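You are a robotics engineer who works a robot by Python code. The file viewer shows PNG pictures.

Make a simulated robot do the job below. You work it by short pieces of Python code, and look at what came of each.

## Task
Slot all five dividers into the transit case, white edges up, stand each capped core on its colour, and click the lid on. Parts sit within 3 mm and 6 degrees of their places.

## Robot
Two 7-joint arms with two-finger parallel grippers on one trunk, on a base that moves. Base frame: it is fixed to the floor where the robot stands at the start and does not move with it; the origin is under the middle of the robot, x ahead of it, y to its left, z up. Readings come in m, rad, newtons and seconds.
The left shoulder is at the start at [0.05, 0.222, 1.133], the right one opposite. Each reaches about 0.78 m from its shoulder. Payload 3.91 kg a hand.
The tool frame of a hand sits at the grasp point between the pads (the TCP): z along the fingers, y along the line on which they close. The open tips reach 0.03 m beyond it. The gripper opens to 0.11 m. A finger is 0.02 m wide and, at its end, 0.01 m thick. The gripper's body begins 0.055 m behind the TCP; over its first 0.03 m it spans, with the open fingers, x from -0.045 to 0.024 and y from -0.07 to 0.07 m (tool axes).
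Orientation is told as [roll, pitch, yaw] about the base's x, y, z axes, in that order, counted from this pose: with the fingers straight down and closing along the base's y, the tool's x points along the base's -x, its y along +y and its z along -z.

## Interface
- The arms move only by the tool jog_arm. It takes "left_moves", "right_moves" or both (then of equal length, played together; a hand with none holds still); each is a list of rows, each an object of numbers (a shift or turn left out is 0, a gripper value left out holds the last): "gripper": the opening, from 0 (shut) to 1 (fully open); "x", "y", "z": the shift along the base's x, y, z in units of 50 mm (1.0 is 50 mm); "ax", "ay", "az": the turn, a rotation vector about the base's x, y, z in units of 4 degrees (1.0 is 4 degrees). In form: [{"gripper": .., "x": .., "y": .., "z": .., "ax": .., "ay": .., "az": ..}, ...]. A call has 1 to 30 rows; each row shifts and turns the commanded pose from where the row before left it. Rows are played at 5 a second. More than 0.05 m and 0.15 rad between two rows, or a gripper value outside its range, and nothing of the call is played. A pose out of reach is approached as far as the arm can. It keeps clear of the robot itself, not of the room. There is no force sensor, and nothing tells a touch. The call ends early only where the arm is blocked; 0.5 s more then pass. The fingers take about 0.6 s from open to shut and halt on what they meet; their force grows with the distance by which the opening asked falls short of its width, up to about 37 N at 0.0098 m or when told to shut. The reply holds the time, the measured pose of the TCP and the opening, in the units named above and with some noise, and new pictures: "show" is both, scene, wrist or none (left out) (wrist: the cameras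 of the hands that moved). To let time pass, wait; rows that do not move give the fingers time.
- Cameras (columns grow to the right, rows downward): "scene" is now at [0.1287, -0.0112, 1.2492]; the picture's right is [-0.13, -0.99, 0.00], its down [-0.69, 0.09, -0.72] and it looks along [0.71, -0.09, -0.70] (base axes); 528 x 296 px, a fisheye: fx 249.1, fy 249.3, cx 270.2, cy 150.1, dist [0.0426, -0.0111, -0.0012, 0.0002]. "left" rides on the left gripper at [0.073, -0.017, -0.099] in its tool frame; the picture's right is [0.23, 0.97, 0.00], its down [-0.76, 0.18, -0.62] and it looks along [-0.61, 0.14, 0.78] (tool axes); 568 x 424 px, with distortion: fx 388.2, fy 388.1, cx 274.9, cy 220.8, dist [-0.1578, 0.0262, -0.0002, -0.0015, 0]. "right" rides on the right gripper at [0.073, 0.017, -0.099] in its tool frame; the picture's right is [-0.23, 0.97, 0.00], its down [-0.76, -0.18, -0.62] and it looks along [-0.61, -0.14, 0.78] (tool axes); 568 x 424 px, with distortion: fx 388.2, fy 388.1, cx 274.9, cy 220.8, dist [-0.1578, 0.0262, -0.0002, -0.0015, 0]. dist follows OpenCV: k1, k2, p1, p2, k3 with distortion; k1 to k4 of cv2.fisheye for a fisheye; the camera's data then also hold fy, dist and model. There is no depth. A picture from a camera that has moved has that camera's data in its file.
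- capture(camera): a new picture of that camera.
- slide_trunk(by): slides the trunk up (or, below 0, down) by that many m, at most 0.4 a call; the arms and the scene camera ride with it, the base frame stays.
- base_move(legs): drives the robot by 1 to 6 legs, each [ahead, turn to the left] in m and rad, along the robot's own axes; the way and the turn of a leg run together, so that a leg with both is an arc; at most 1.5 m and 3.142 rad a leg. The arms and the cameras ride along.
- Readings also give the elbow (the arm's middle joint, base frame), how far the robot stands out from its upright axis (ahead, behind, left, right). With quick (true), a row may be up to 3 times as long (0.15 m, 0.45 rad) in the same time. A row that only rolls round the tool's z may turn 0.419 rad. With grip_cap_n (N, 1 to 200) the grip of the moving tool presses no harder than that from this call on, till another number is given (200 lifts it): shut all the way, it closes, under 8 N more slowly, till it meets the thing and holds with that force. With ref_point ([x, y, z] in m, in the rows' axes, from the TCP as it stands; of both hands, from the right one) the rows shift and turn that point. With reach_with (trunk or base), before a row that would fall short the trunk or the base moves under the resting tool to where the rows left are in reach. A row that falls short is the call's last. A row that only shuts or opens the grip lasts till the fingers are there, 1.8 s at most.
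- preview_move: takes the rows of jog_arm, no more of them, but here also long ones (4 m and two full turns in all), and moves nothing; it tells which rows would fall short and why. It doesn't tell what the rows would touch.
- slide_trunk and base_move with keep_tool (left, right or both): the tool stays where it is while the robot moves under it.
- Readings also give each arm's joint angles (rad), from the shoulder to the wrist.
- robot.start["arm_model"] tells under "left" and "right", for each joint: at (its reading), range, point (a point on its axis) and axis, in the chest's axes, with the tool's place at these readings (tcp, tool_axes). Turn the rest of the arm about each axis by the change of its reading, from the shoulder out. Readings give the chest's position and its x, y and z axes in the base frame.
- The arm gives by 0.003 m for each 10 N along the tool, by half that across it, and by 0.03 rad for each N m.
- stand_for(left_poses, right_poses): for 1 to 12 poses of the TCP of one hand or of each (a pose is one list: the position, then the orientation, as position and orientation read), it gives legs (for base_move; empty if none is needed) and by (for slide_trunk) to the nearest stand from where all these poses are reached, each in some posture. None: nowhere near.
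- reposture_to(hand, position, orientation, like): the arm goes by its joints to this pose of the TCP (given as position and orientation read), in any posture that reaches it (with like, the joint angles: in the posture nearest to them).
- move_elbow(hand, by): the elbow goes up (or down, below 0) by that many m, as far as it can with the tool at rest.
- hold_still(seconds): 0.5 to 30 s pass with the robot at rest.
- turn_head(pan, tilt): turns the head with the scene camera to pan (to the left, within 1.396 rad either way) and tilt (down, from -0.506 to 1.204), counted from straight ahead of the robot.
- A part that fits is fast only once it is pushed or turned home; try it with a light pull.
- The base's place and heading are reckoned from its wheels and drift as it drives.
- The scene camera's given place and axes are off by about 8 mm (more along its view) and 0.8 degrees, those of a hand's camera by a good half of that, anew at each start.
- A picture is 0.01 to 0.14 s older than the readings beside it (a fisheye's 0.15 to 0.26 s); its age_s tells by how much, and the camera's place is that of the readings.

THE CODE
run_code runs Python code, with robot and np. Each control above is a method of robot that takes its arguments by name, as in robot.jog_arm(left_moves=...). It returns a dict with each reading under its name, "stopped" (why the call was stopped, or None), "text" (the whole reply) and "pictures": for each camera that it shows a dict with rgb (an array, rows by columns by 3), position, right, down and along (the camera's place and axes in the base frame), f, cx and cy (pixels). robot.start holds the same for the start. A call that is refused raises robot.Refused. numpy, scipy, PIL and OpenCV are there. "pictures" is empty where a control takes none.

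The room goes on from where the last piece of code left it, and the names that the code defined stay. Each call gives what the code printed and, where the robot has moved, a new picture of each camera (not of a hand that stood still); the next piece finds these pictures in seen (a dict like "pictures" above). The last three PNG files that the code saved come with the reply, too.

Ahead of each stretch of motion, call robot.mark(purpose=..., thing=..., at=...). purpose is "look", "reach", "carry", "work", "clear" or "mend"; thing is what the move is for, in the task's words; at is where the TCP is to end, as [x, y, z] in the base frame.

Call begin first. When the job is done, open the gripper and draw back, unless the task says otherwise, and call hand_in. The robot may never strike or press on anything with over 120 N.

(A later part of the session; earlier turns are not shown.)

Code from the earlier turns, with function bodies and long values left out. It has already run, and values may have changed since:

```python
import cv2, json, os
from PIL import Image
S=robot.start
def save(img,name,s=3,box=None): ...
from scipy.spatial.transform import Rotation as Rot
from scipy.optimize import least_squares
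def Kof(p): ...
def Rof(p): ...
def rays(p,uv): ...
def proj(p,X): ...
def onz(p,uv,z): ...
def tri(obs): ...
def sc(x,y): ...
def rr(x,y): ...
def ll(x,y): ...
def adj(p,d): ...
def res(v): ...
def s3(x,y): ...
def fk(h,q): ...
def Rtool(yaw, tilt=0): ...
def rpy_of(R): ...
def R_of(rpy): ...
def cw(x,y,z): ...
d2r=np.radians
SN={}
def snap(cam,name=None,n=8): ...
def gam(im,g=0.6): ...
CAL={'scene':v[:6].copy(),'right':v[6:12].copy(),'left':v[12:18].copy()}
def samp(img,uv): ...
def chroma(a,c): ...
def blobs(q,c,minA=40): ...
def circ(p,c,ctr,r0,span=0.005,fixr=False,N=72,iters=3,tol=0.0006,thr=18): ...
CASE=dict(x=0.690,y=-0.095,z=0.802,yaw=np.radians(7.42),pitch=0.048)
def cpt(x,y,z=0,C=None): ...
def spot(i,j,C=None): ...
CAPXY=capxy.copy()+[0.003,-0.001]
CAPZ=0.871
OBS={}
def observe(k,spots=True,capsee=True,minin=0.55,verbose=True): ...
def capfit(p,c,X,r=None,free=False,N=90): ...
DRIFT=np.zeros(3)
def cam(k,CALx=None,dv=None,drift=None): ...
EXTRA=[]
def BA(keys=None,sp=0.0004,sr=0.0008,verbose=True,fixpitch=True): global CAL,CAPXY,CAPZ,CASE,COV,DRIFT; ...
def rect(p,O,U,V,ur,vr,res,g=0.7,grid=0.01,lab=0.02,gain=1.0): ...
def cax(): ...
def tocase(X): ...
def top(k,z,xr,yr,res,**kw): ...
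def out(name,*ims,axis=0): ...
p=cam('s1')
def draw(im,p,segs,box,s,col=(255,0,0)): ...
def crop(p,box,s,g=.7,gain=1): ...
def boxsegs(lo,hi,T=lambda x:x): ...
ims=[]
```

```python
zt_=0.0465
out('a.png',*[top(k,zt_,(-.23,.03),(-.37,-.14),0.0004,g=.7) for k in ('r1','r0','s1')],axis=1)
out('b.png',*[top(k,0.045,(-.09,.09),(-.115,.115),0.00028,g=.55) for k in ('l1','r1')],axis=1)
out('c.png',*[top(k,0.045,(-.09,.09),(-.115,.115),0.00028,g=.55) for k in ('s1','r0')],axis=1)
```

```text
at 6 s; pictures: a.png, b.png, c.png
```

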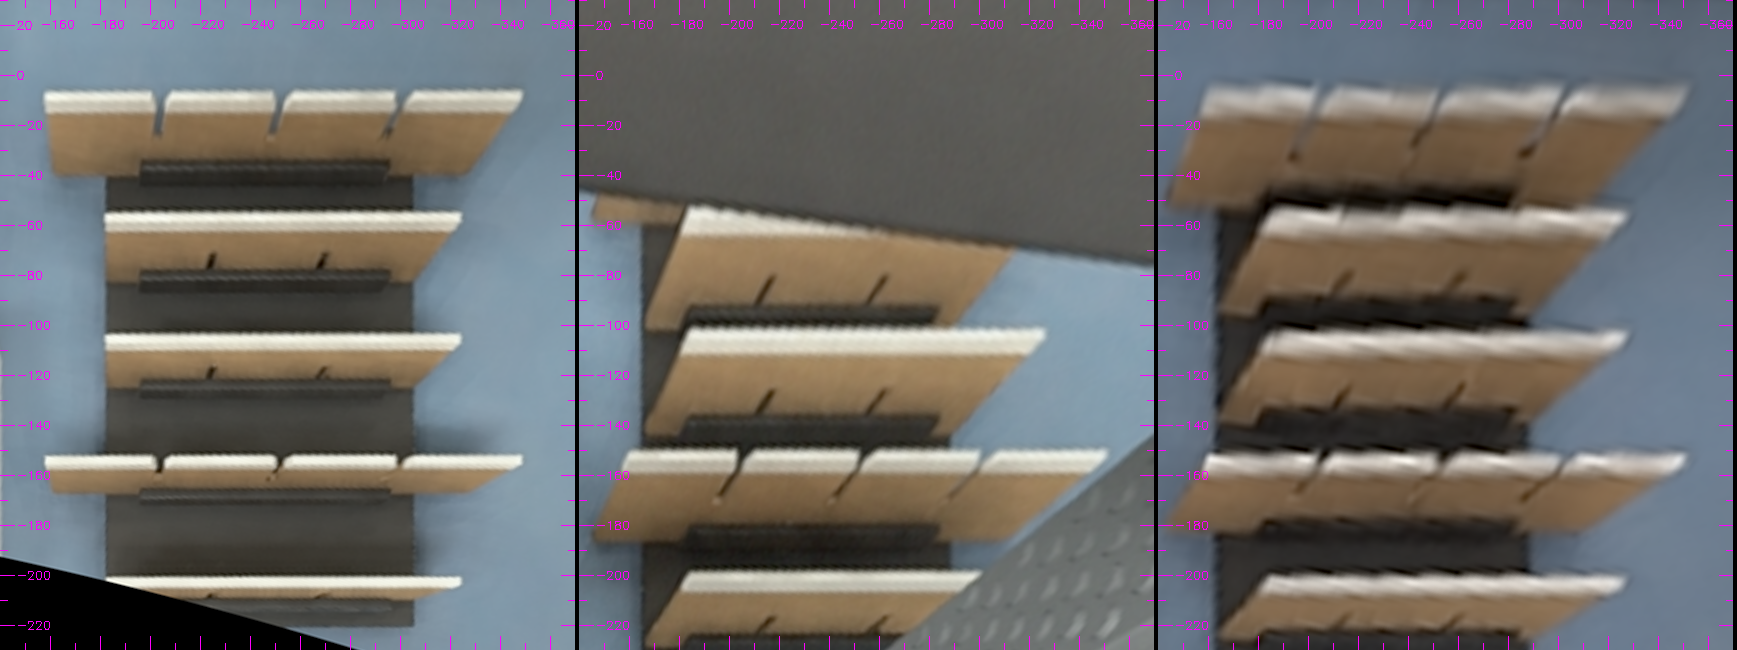

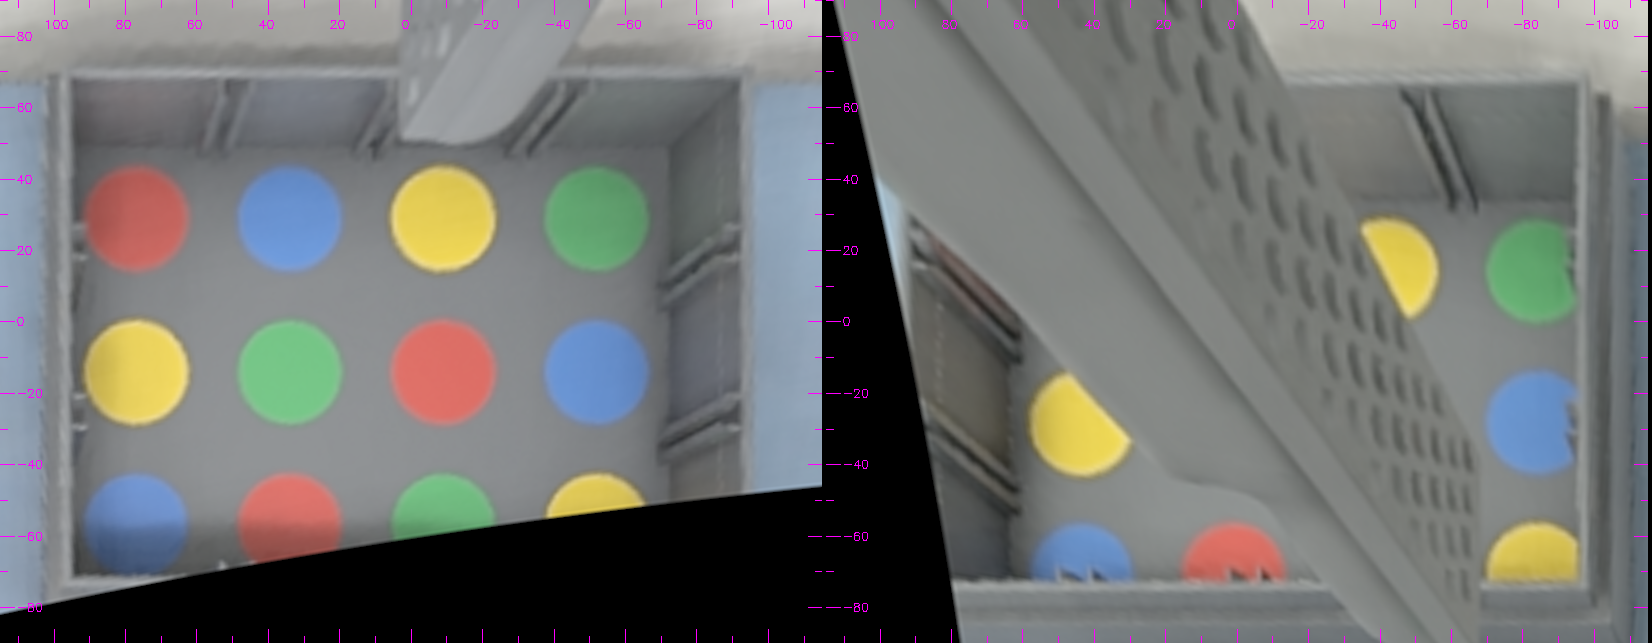

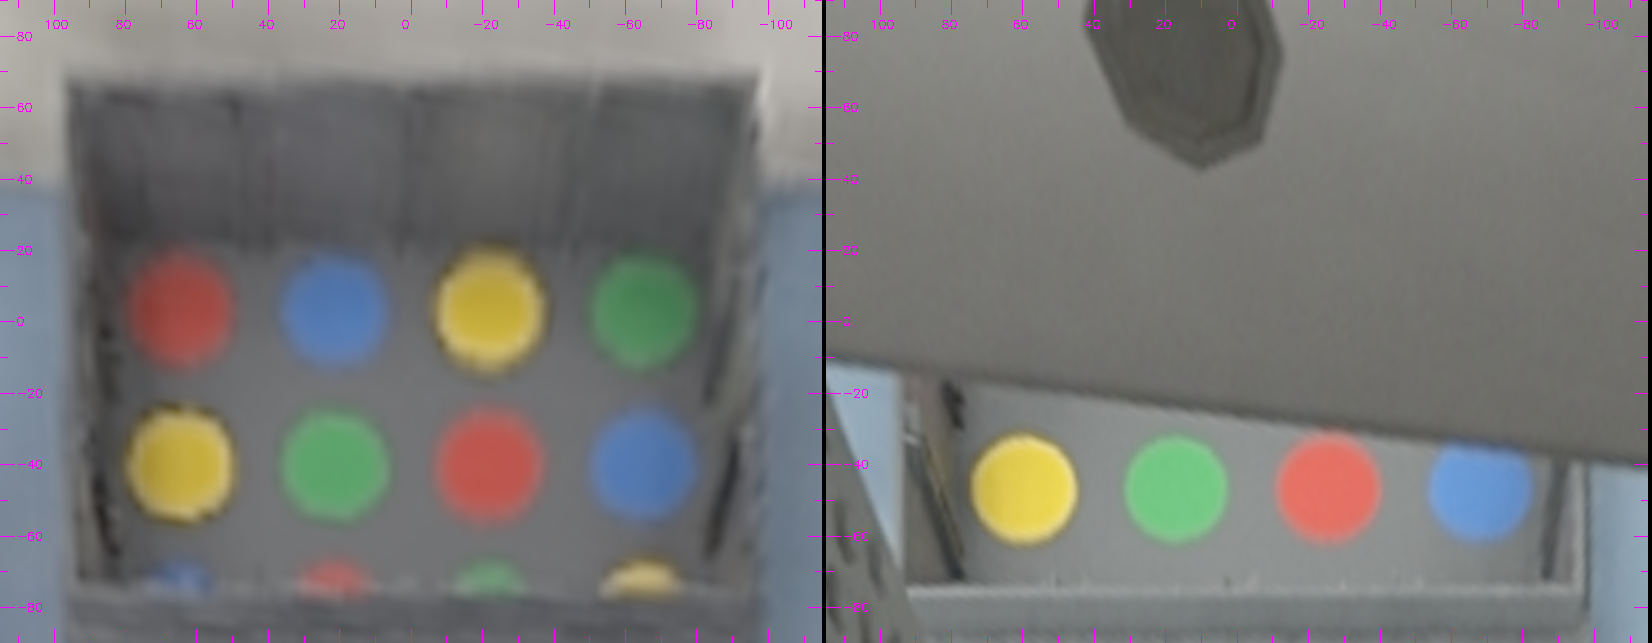

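```python
def cropg(p,box,s,g=.6,gain=1,step=10):
    im=crop(p,box,s,g,gain); x0,y0,x1,y1=box
    for x in range((x0//step+1)*step,x1,step):
        X=int(round((x-x0+.5)*s-.5)); cv2.line(im,(X,0),(X,8),(255,0,255),1); cv2.putText(im,str(x),(X-12,20),0,.4,(255,0,255),1)
    for y in range((y0//step+1)*step,y1,step):
        Y=int(round((y-y0+.5)*s-.5)); cv2.line(im,(0,Y),(8,Y),(255,0,255),1); cv2.putText(im,str(y),(10,Y+4),0,.4,(255,0,255),1)
    return im
MP={'left':np.array([0.073,-0.017,-0.099]),'right':np.array([0.073,0.017,-0.099])}
def _o(M):
    U,_,Vt=np.linalg.svd(M); return U@Vt
MR={'left':_o(np.array([[0.2272,0.9738,0],[-0.7614,0.1777,-0.6234],[-0.6071,0.1416,0.7819]]).T),'right':_o(np.array([[-0.2272,0.9738,0],[-0.7614,-0.1777,-0.6234],[-0.6071,-0.1416,0.7819]]).T)}
def toolcam(k,C=None):
    q=dict(SN[k] if isinstance(k,str) else k); h=q['cam']; q['position']=MP[h]; q['right'],q['down'],q['along']=MR[h].T
    return adj(q,(C or CAL)[h])
for nm,k,boxes in (('a.png','r1',[(40,145,170,325),(415,75,545,255)]),('b.png','l1',[(20,90,150,270),(380,155,510,335)])):
    p=toolcam(k); ims=[]
    for box in boxes:
        im=cropg(p,box,6)
        draw(im,p,boxsegs((-.01,.055,-.055),(.01,.055001,.03))+boxsegs((-.01,-.055001,-.055),(.01,-.055,.03)),np.array(box),6,(0,255,0)); ims.append(im)
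    out(nm,*ims,axis=1)
```

```text
at 6 s; pictures: a.png, b.png
```

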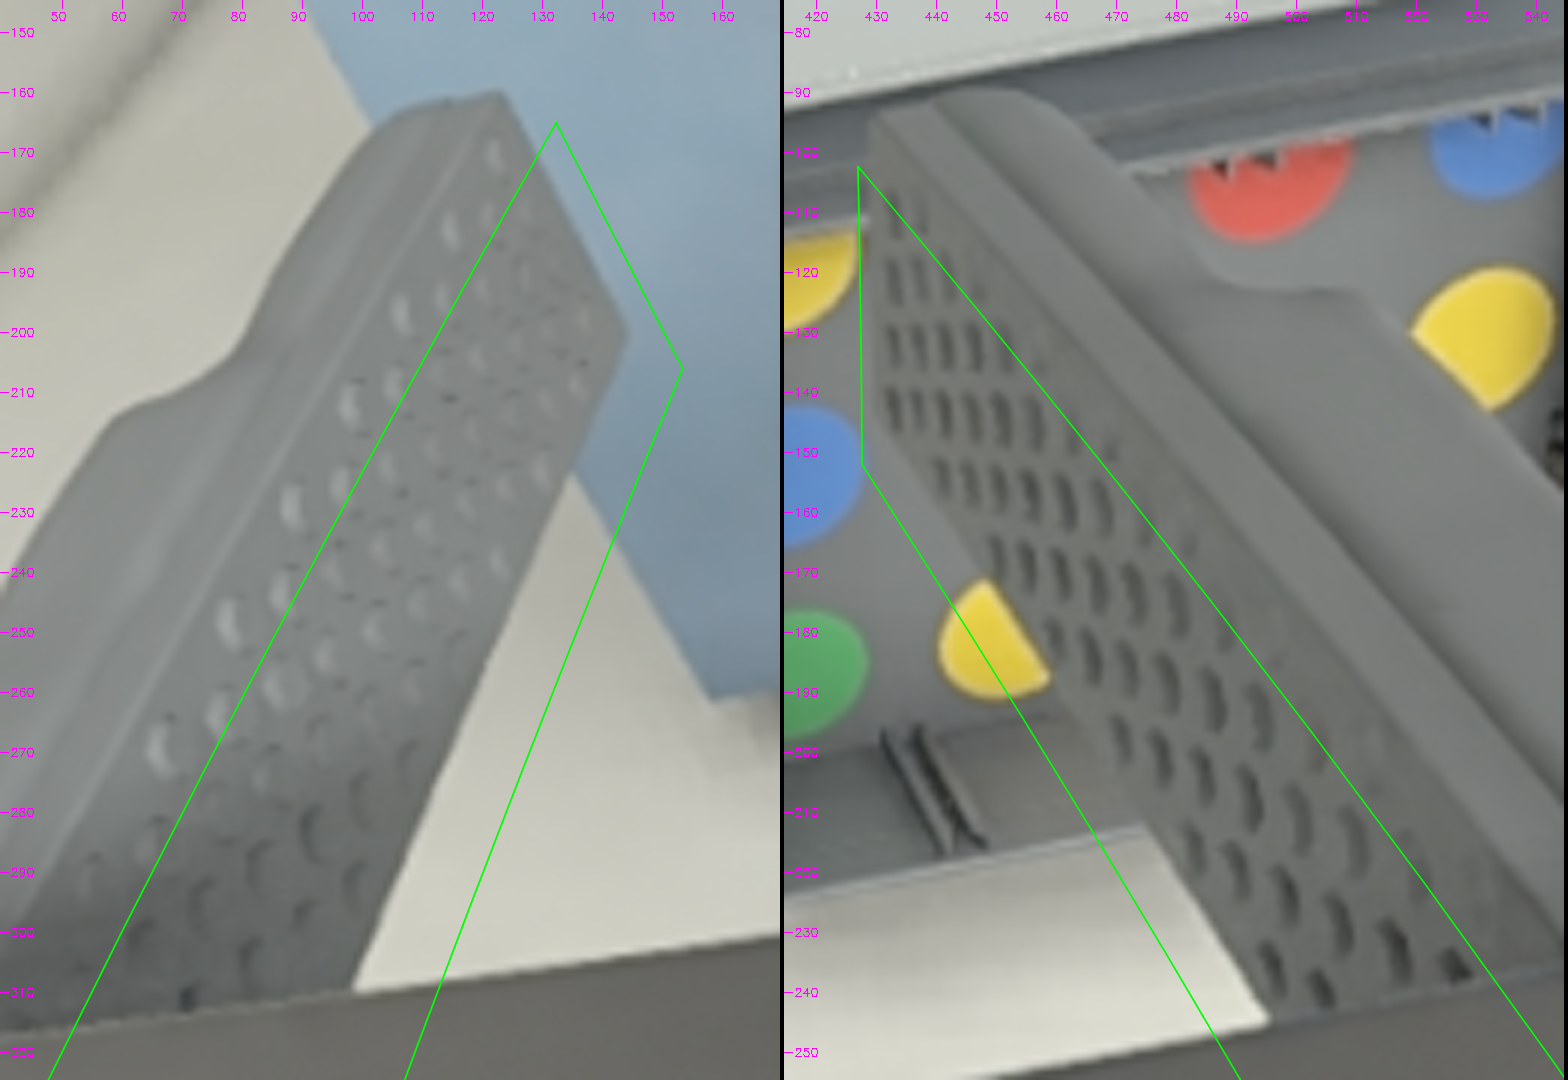

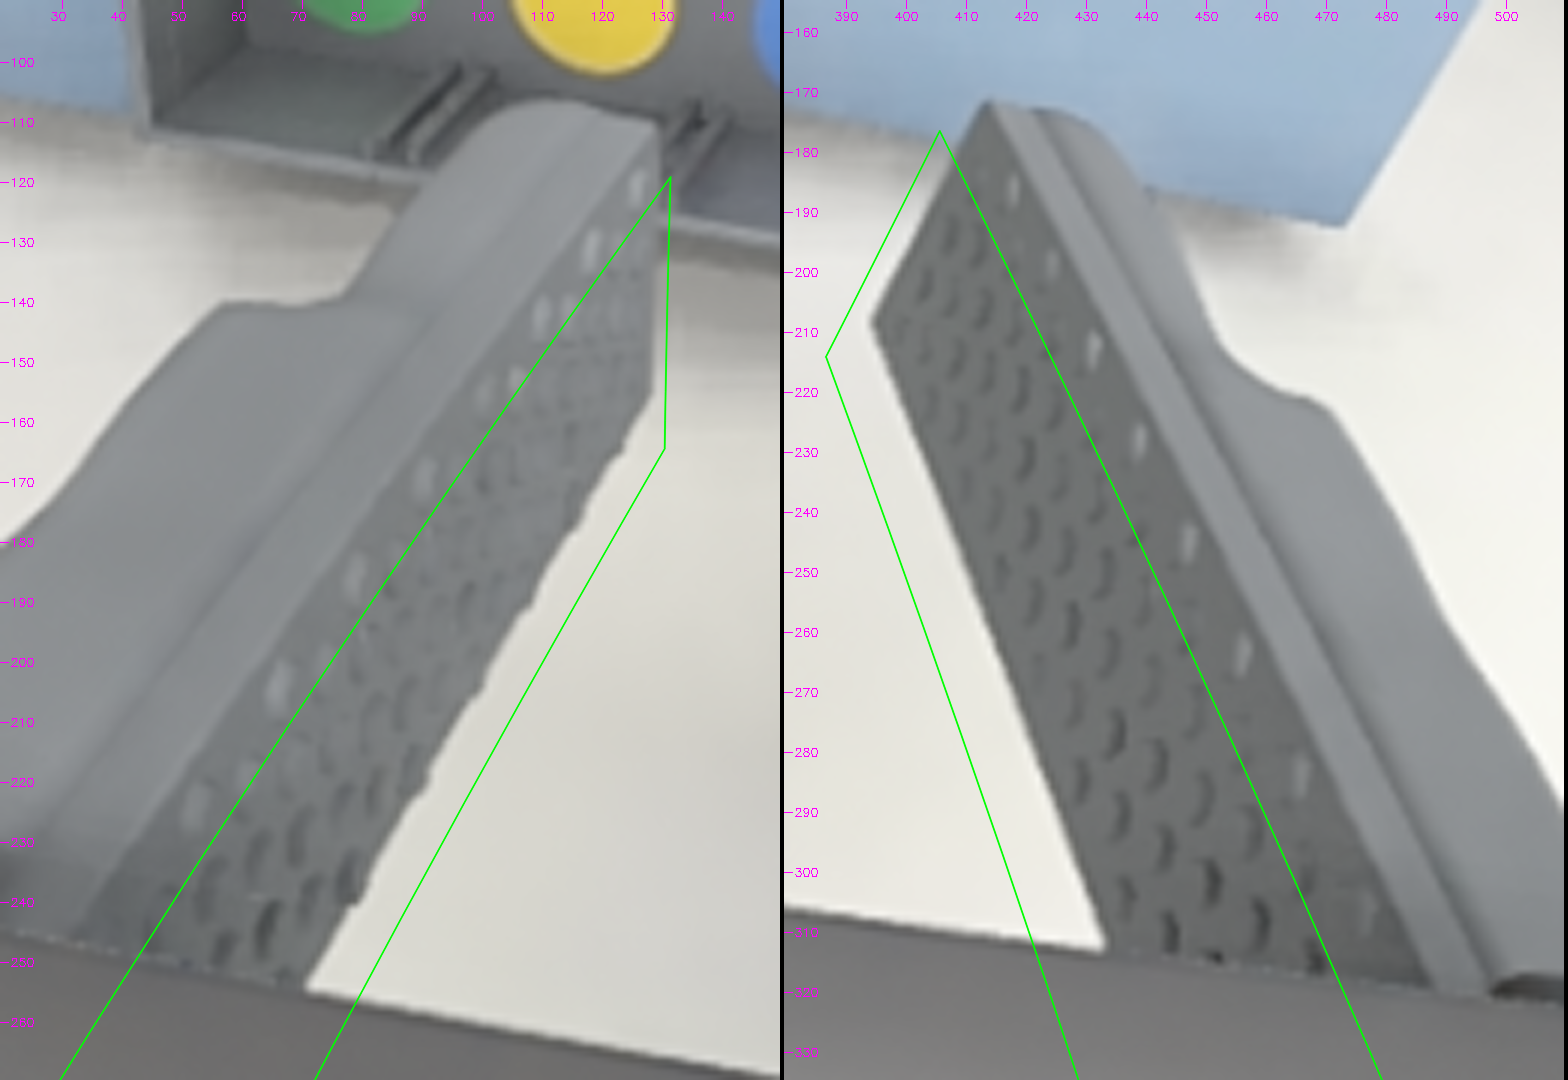

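```python
from scipy.spatial.transform import Slerp
FING=[('r1',0.110,[(123.0,159.6),(144.3,200.2),(428.9,93.6),(429.8,144.0)]),('l1',0.110,[(129.3,110.0),(128.3,155.3),(413.4,171.0),(393.8,208.2)])]
def tcp_from_cam(q):
    h=q['cam']; R=_o(Rof(q))@MR[h].T; return q['position']-R@MP[h],R
CMD={}
for h,k in (('left','l1'),('right','r1')):
    CMD[h]=[SN[k]['tp'].copy(),Rtool(0.1165),1.0]
    t,R=tcp_from_cam(SN[k]); print(h,t,rpy_of(R))
LAST={}
def plan(start,wps,v=0.22,w=0.62,acc=0.7):
    """wps: dicts p,R,g(opening m),r(blend radius at that point),v(speed on the way to it). Gives poses at 5 Hz."""
    P=[np.array(start[0],float)];Rs=[start[1]];Gs=[start[2]*0.11];V=[v];B=[0]
    for a in wps:
        P.append(np.array(a.get('p',P[-1]),float));Rs.append(a.get('R',Rs[-1]));Gs.append(a.get('g',Gs[-1]));V.append(a.get('v',v));B.append(a.get('r',0))
    n=len(P)-1; M=200; u=np.linspace(0,n,n*M+1); i=np.minimum(u.astype(int),n-1); t=u-i; P=np.array(P)
    pos=P[i]+(P[i+1]-P[i])*t[:,None]; L=np.linalg.norm(np.diff(P,axis=0),axis=1)
    for k in range(1,n):
        if B[k]>0 and L[k-1]>1e-6 and L[k]>1e-6:
            fa=min(B[k]/L[k-1],0.5 if B[k-1]>0 else 1); fb=min(B[k]/L[k],0.5 if (k+1<n and B[k+1]>0) else 1)
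            A_=P[k]+(P[k-1]-P[k])*fa; C_=P[k]+(P[k+1]-P[k])*fb
            m=(u>=k-fa)&(u<=k+fb); s_=np.where(u[m]<k,0.5*(u[m]-(k-fa))/fa,0.5+0.5*(u[m]-k)/fb)[:,None]
            pos[m]=(1-s_)**2*A_+2*s_*(1-s_)*P[k]+s_**2*C_
    sl=Slerp(np.arange(n+1),Rot.from_matrix(np.array(Rs))); rot=sl(u)
    dp=np.linalg.norm(np.diff(pos,axis=0),axis=1); da=(rot[1:]*rot[:-1].inv()).magnitude()
    ds=np.maximum(np.maximum(dp,da*v/w),1e-7); vm=np.array(V)[i[:-1]+1]; vv=np.r_[0,np.minimum(vm[:-1],vm[1:]),0]
    for j in range(1,len(vv)): vv[j]=min(vv[j],np.sqrt(vv[j-1]**2+2*acc*ds[j-1]))
    for j in range(len(vv)-2,-1,-1): vv[j]=min(vv[j],np.sqrt(vv[j+1]**2+2*acc*ds[j]))
    T=np.r_[0,np.cumsum(2*ds/(vv[1:]+vv[:-1]))]; N=max(1,int(np.ceil(T[-1]/0.2-0.05)))
    uu=np.interp(np.arange(1,N+1)*T[-1]/N,T,u); uu[-1]=n
    return [(np.array([np.interp(a,u,pos[:,c]) for c in range(3)]),sl(a).as_matrix(),float(np.clip(np.interp(a,np.arange(n+1),Gs)/0.11,0,1))) for a in uu]
def torows(start,poses):
    rows=[];p,R=start[0],start[1]
    for q,Q,g in poses:
        d=(q-p)/0.05; a=np.degrees(Rot.from_matrix(Q@R.T).as_rotvec())/4
        rows.append(dict(gripper=float(g),x=float(d[0]),y=float(d[1]),z=float(d[2]),ax=float(a[0]),ay=float(a[1]),az=float(a[2]))); p,R=q,Q
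    return rows
LOG=[]
def play(left=None,right=None,preview=False,quiet=False,**kw):
    PS={h:list(x) for h,x in (('left',left),('right',right)) if x}; n=max(len(x) for x in PS.values())
    for h in PS: PS[h]+=[PS[h][-1]]*(n-len(PS[h]))
    if preview:
        o=robot.preview_move(**{h+'_moves':torows(CMD[h],PS[h][:30]) for h in PS}); print(n,'rows',o['text']); return o
    for a in range(0,n,30):
        o=robot.jog_arm(**{h+'_moves':torows(CMD[h],PS[h][a:a+30]) for h in PS},**kw)
        for h in PS: CMD[h]=list(PS[h][a:a+30][-1])
        LAST.update(o); LOG.append(o)
        if o['stopped']: print('STOPPED',o['stopped']); print(o['text']); return o
    if not quiet:
        for h in PS:
            print(h,'t',o['time_s'],'rows',n,'case xyz mm',np.round(tocase(o[h+'_position'])[0]*1e3,1),'err mm',np.round((np.array(o[h+'_position'])-CMD[h][0])*1e3,1),'rot err mrad',np.round(Rot.from_matrix(R_of(o[h+'_orientation'])@CMD[h][1].T).as_rotvec()*1e3,1),'gap',o[h+'_finger_gap'],'q',np.round(o[h+'_joint angles'],2))
        extra=[l for l in o['text'].split('\n') if l.split(':')[0] not in o]
        if extra: print(extra)
    return o
def go(h,wps,preview=False,v=0.22,**kw): return play(**{h:plan(CMD[h],wps,v=v)},preview=preview,**kw)
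def CR(psi,tilt=0): return Rtool(CASE['yaw']+d2r(psi),d2r(tilt))
go('right',[dict(p=cpt(-.165,-.235,.215),R=CR(-45),g=.07),dict(p=cpt(-.1515,-.253,.125),R=CR(-90),g=.024),dict(p=cpt(-.1515,-.253,.058))],preview=True)
```

```text
left [0.6158 0.0312 1.1281] [ 0.0012 -0.0017  0.1161]
right [ 0.5348 -0.3113  1.1018] [0.0001 0.0012 0.1157]
16 rows every row is in reach
at 6 s; pictures: scene
```

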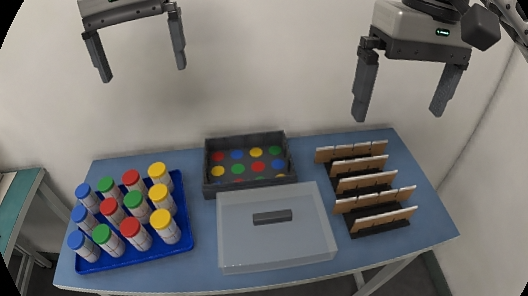

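```python
def hs(h,name,n=8):
    q=snap(h,name,n); q['tp']=np.array(LAST[h+'_position']); q['tR']=R_of(LAST[h+'_orientation']); q['gap']=LAST[h+'_finger_gap']; q['cmd']=[np.copy(a) for a in CMD[h]]
    t,R=tcp_from_cam(q); print(name,'cam-derived tcp - cmd mm',np.round((t-CMD[h][0])*1e3,2),'rot',np.round(Rot.from_matrix(R@CMD[h][1].T).as_rotvec()*1e3,1),'| cam-read in tool',np.round(R.T@(t-q['tp'])*1e3,2))
    return q
robot.mark(purpose='reach',thing='long divider',at=list(cpt(-.1515,-.253,.058)))
go('right',[dict(p=cpt(-.165,-.235,.215),R=CR(-45),g=.07)])
hs('right','r2'); snap('scene','s2')
out('a.png',crop(SN['r2'],(0,0,568,330),3))
```

```text
right t 8.5 rows 8 case xyz mm [-164.4 -233.7  215.2] err mm [0.4 1.4 0.2] rot err mrad [ 0.4 -2.8 -4.6] gap 0.0701 q [ 1.67  1.07 -1.41  2.1  -1.41  1.75 -1.31]
r2 cam-derived tcp - cmd mm [ 0.84  1.59 -1.01] rot [ 1.1 -3.2 -3.1] | cam-read in tool [-0.22  0.42  1.21]
at 9 s; pictures: scene, right, a.png
```

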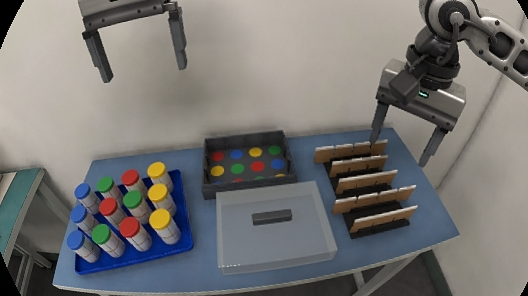

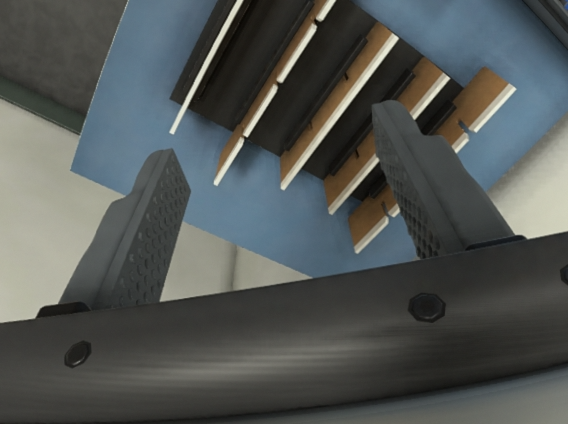

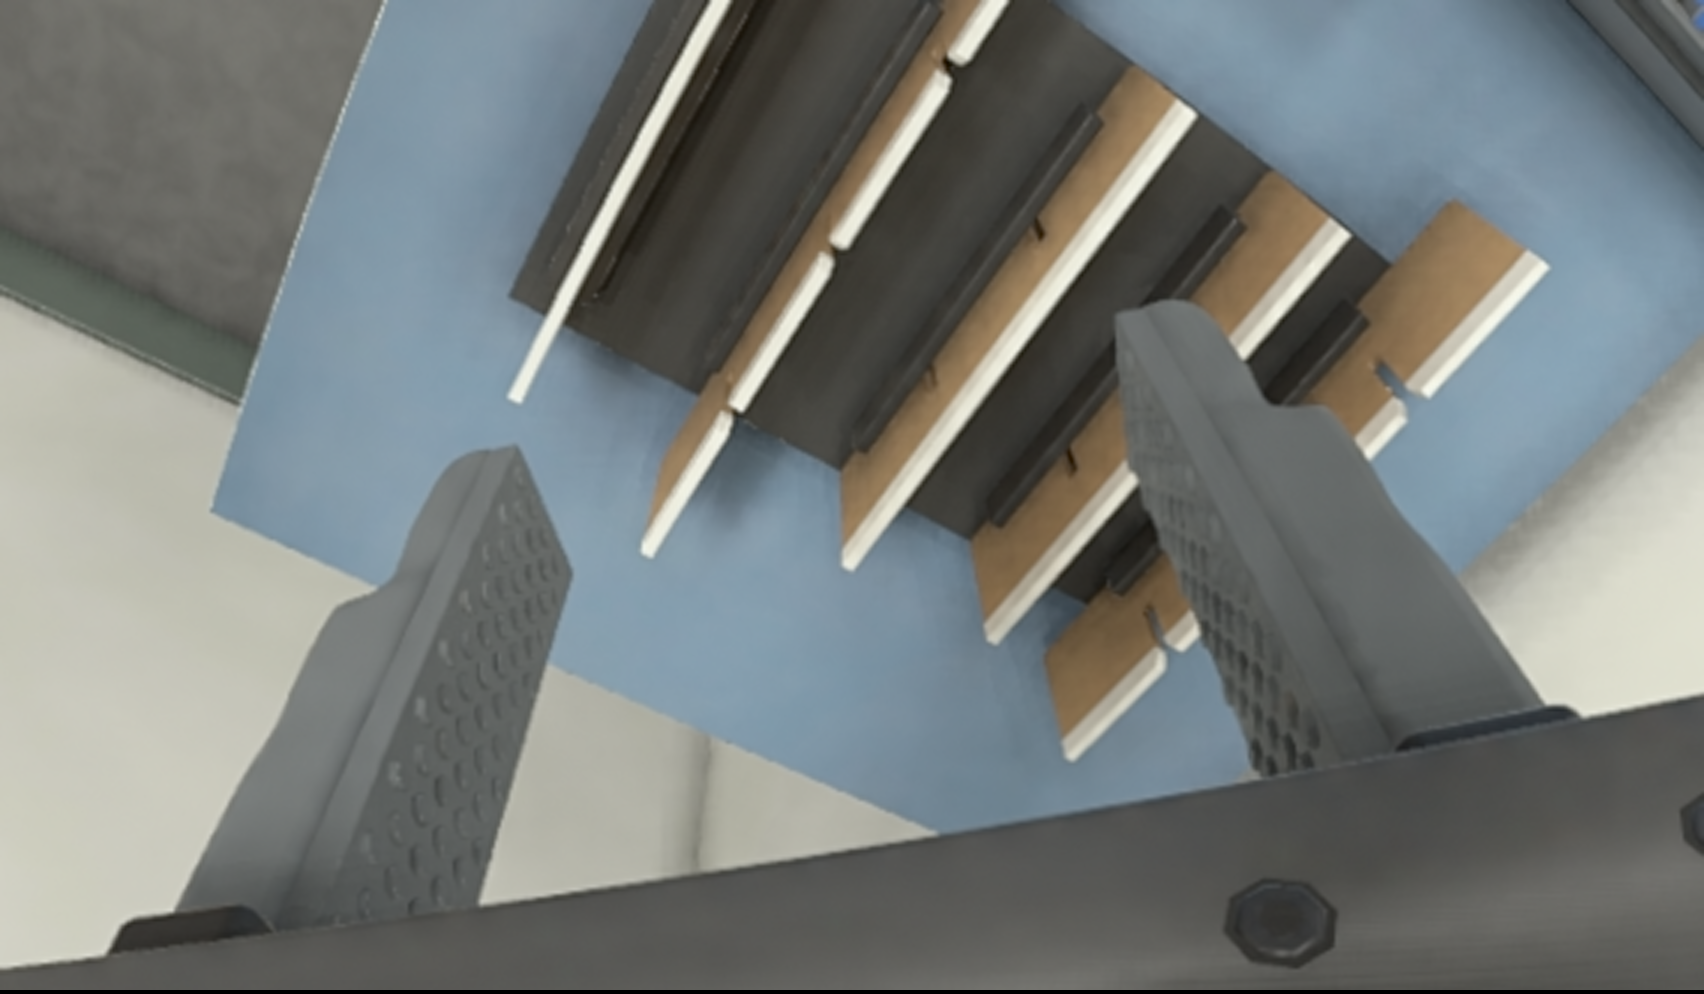

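```python
go('right',[dict(p=cpt(-.1515,-.253,.115),R=CR(-90),g=.024)])
hs('right','r3'); snap('scene','s3')
out('a.png',crop(SN['r3'],(0,0,568,330),3))
out('b.png',cropg(SN['s3'],(300,30,470,240),5))
```

```text
right t 10.8 rows 8 case xyz mm [-151.  -252.   114.7] err mm [ 0.3  1.  -0.3] rot err mrad [ 0.6  3.1 -4.2] gap 0.024 q [ 1.48  1.11 -1.55  2.07 -1.64  1.54 -0.62]
r3 cam-derived tcp - cmd mm [ 1.17  1.22 -1.77] rot [-1.5  1.7 -2. ] | cam-read in tool [0.08 0.87 1.47]
at 11 s; pictures: scene, right, a.png, b.png
```

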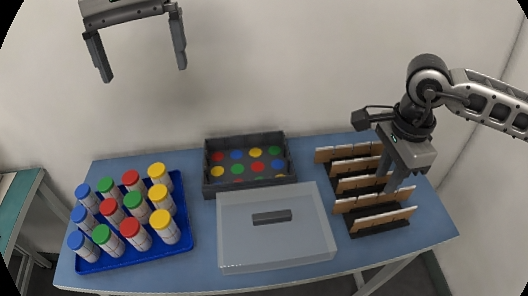

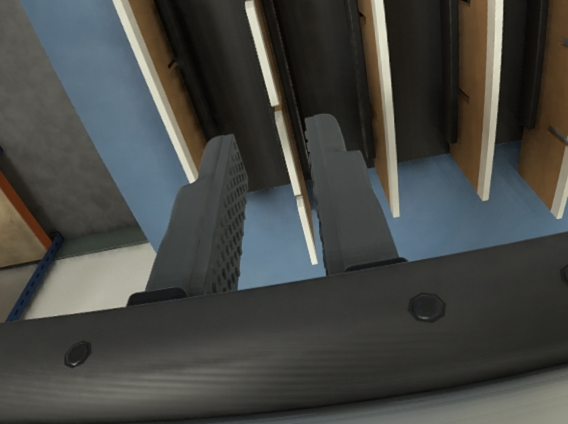

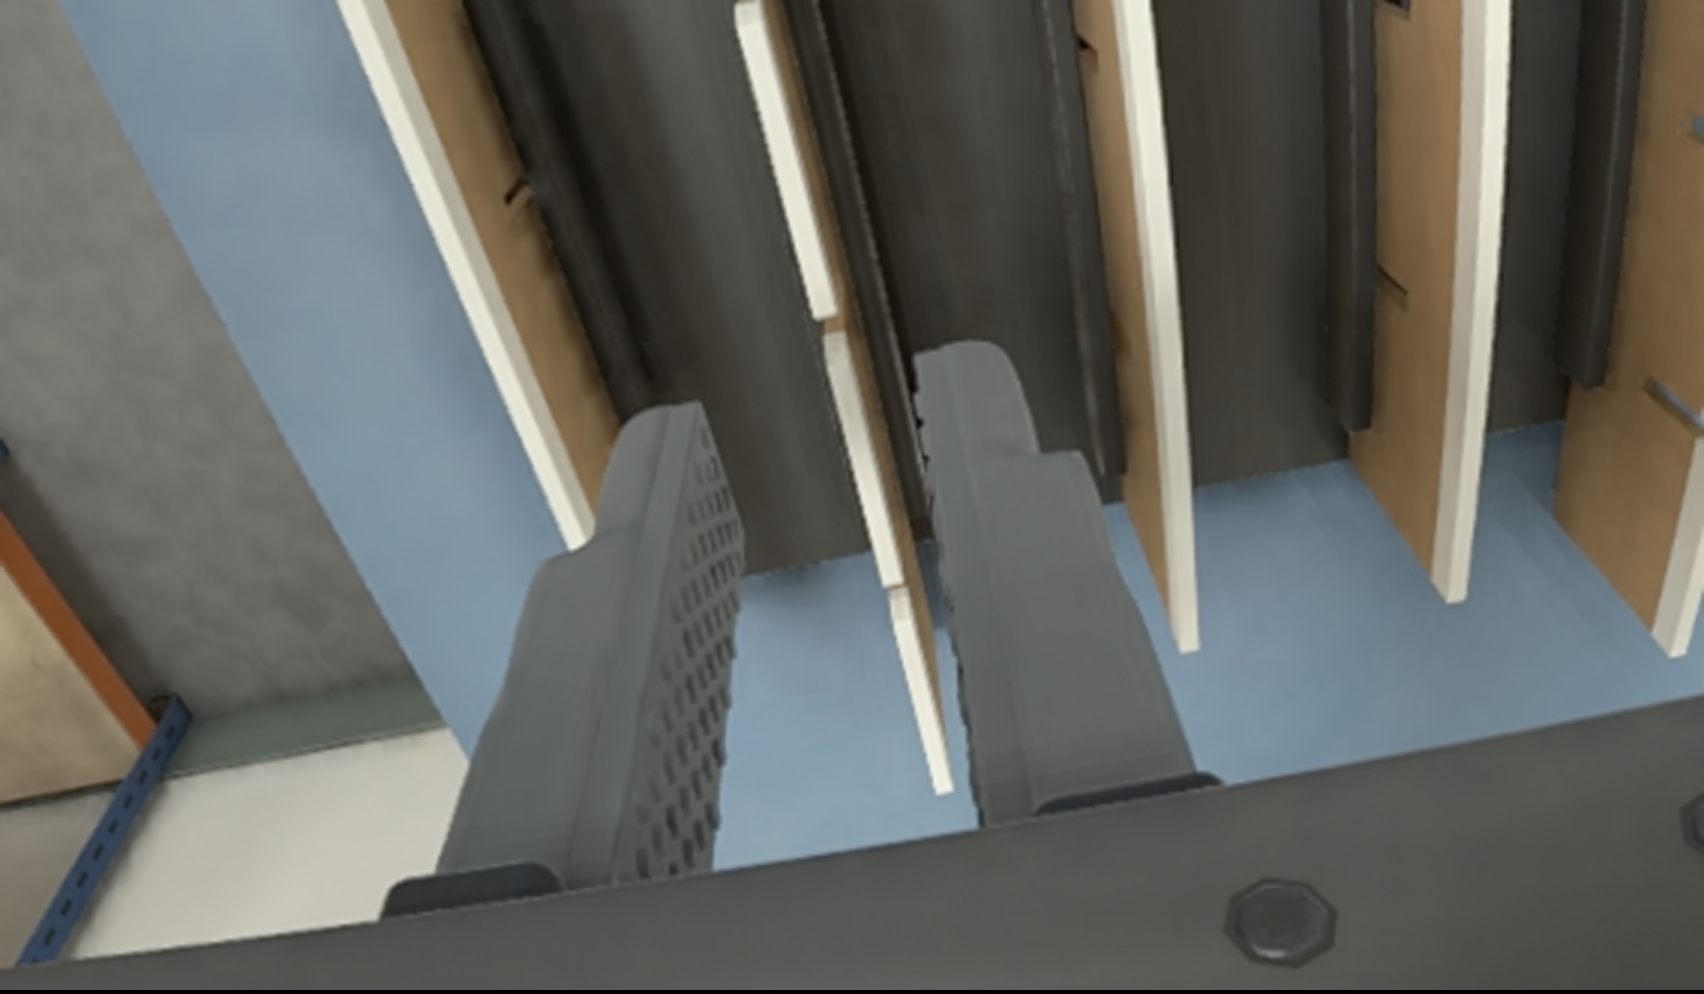

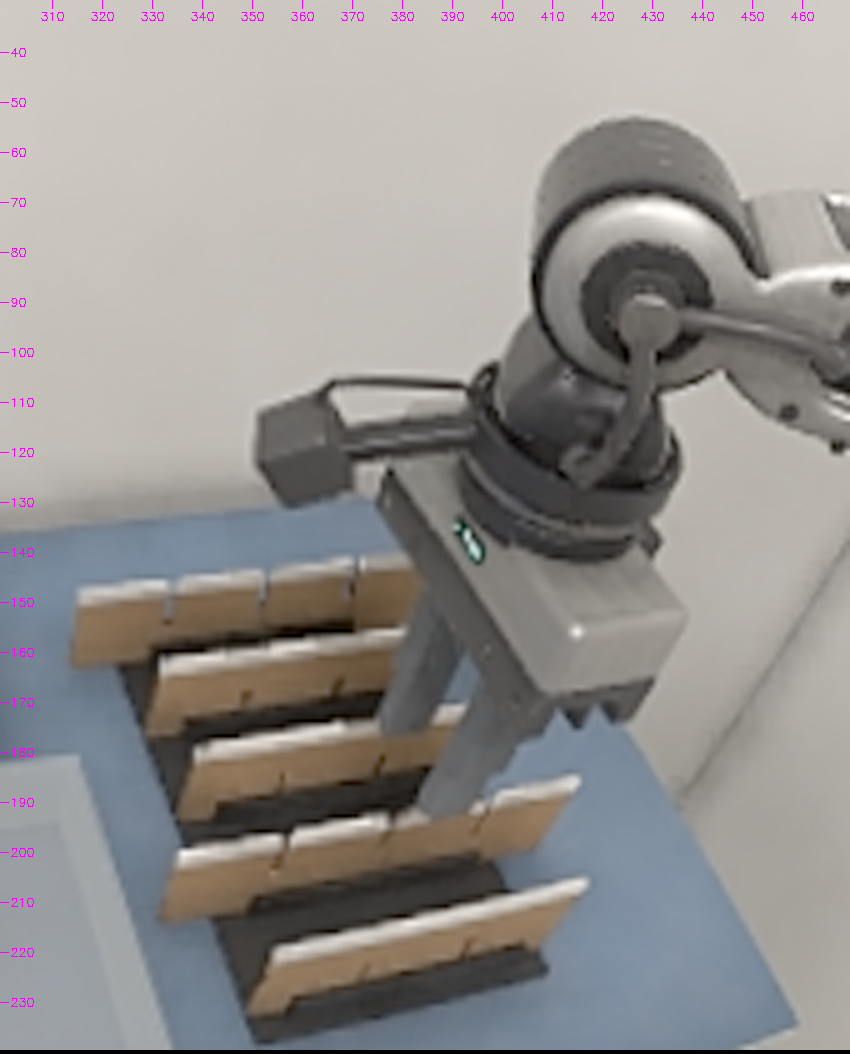

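```python
out('a.png',cropg(SN['r2'],(150,135,205,205),10),cropg(SN['r2'],(355,90,410,170),10),axis=1)
out('b.png',cropg(SN['r3'],(215,120,265,200),10),cropg(SN['r3'],(290,105,340,185),10),axis=1)
ex,ey,ez=cax()
ims=[]
for k,xx in (('r2',-.009),('r2',-.105),('r0',-.153)):
    ims.append(rect(cam(k),cpt(xx,0,0),ey,ez,(-.145,-.36),(.056,-.004),0.00015,g=.7))
out('c.png',*ims)
```

```text
at 11 s; pictures: a.png, b.png, c.png
```

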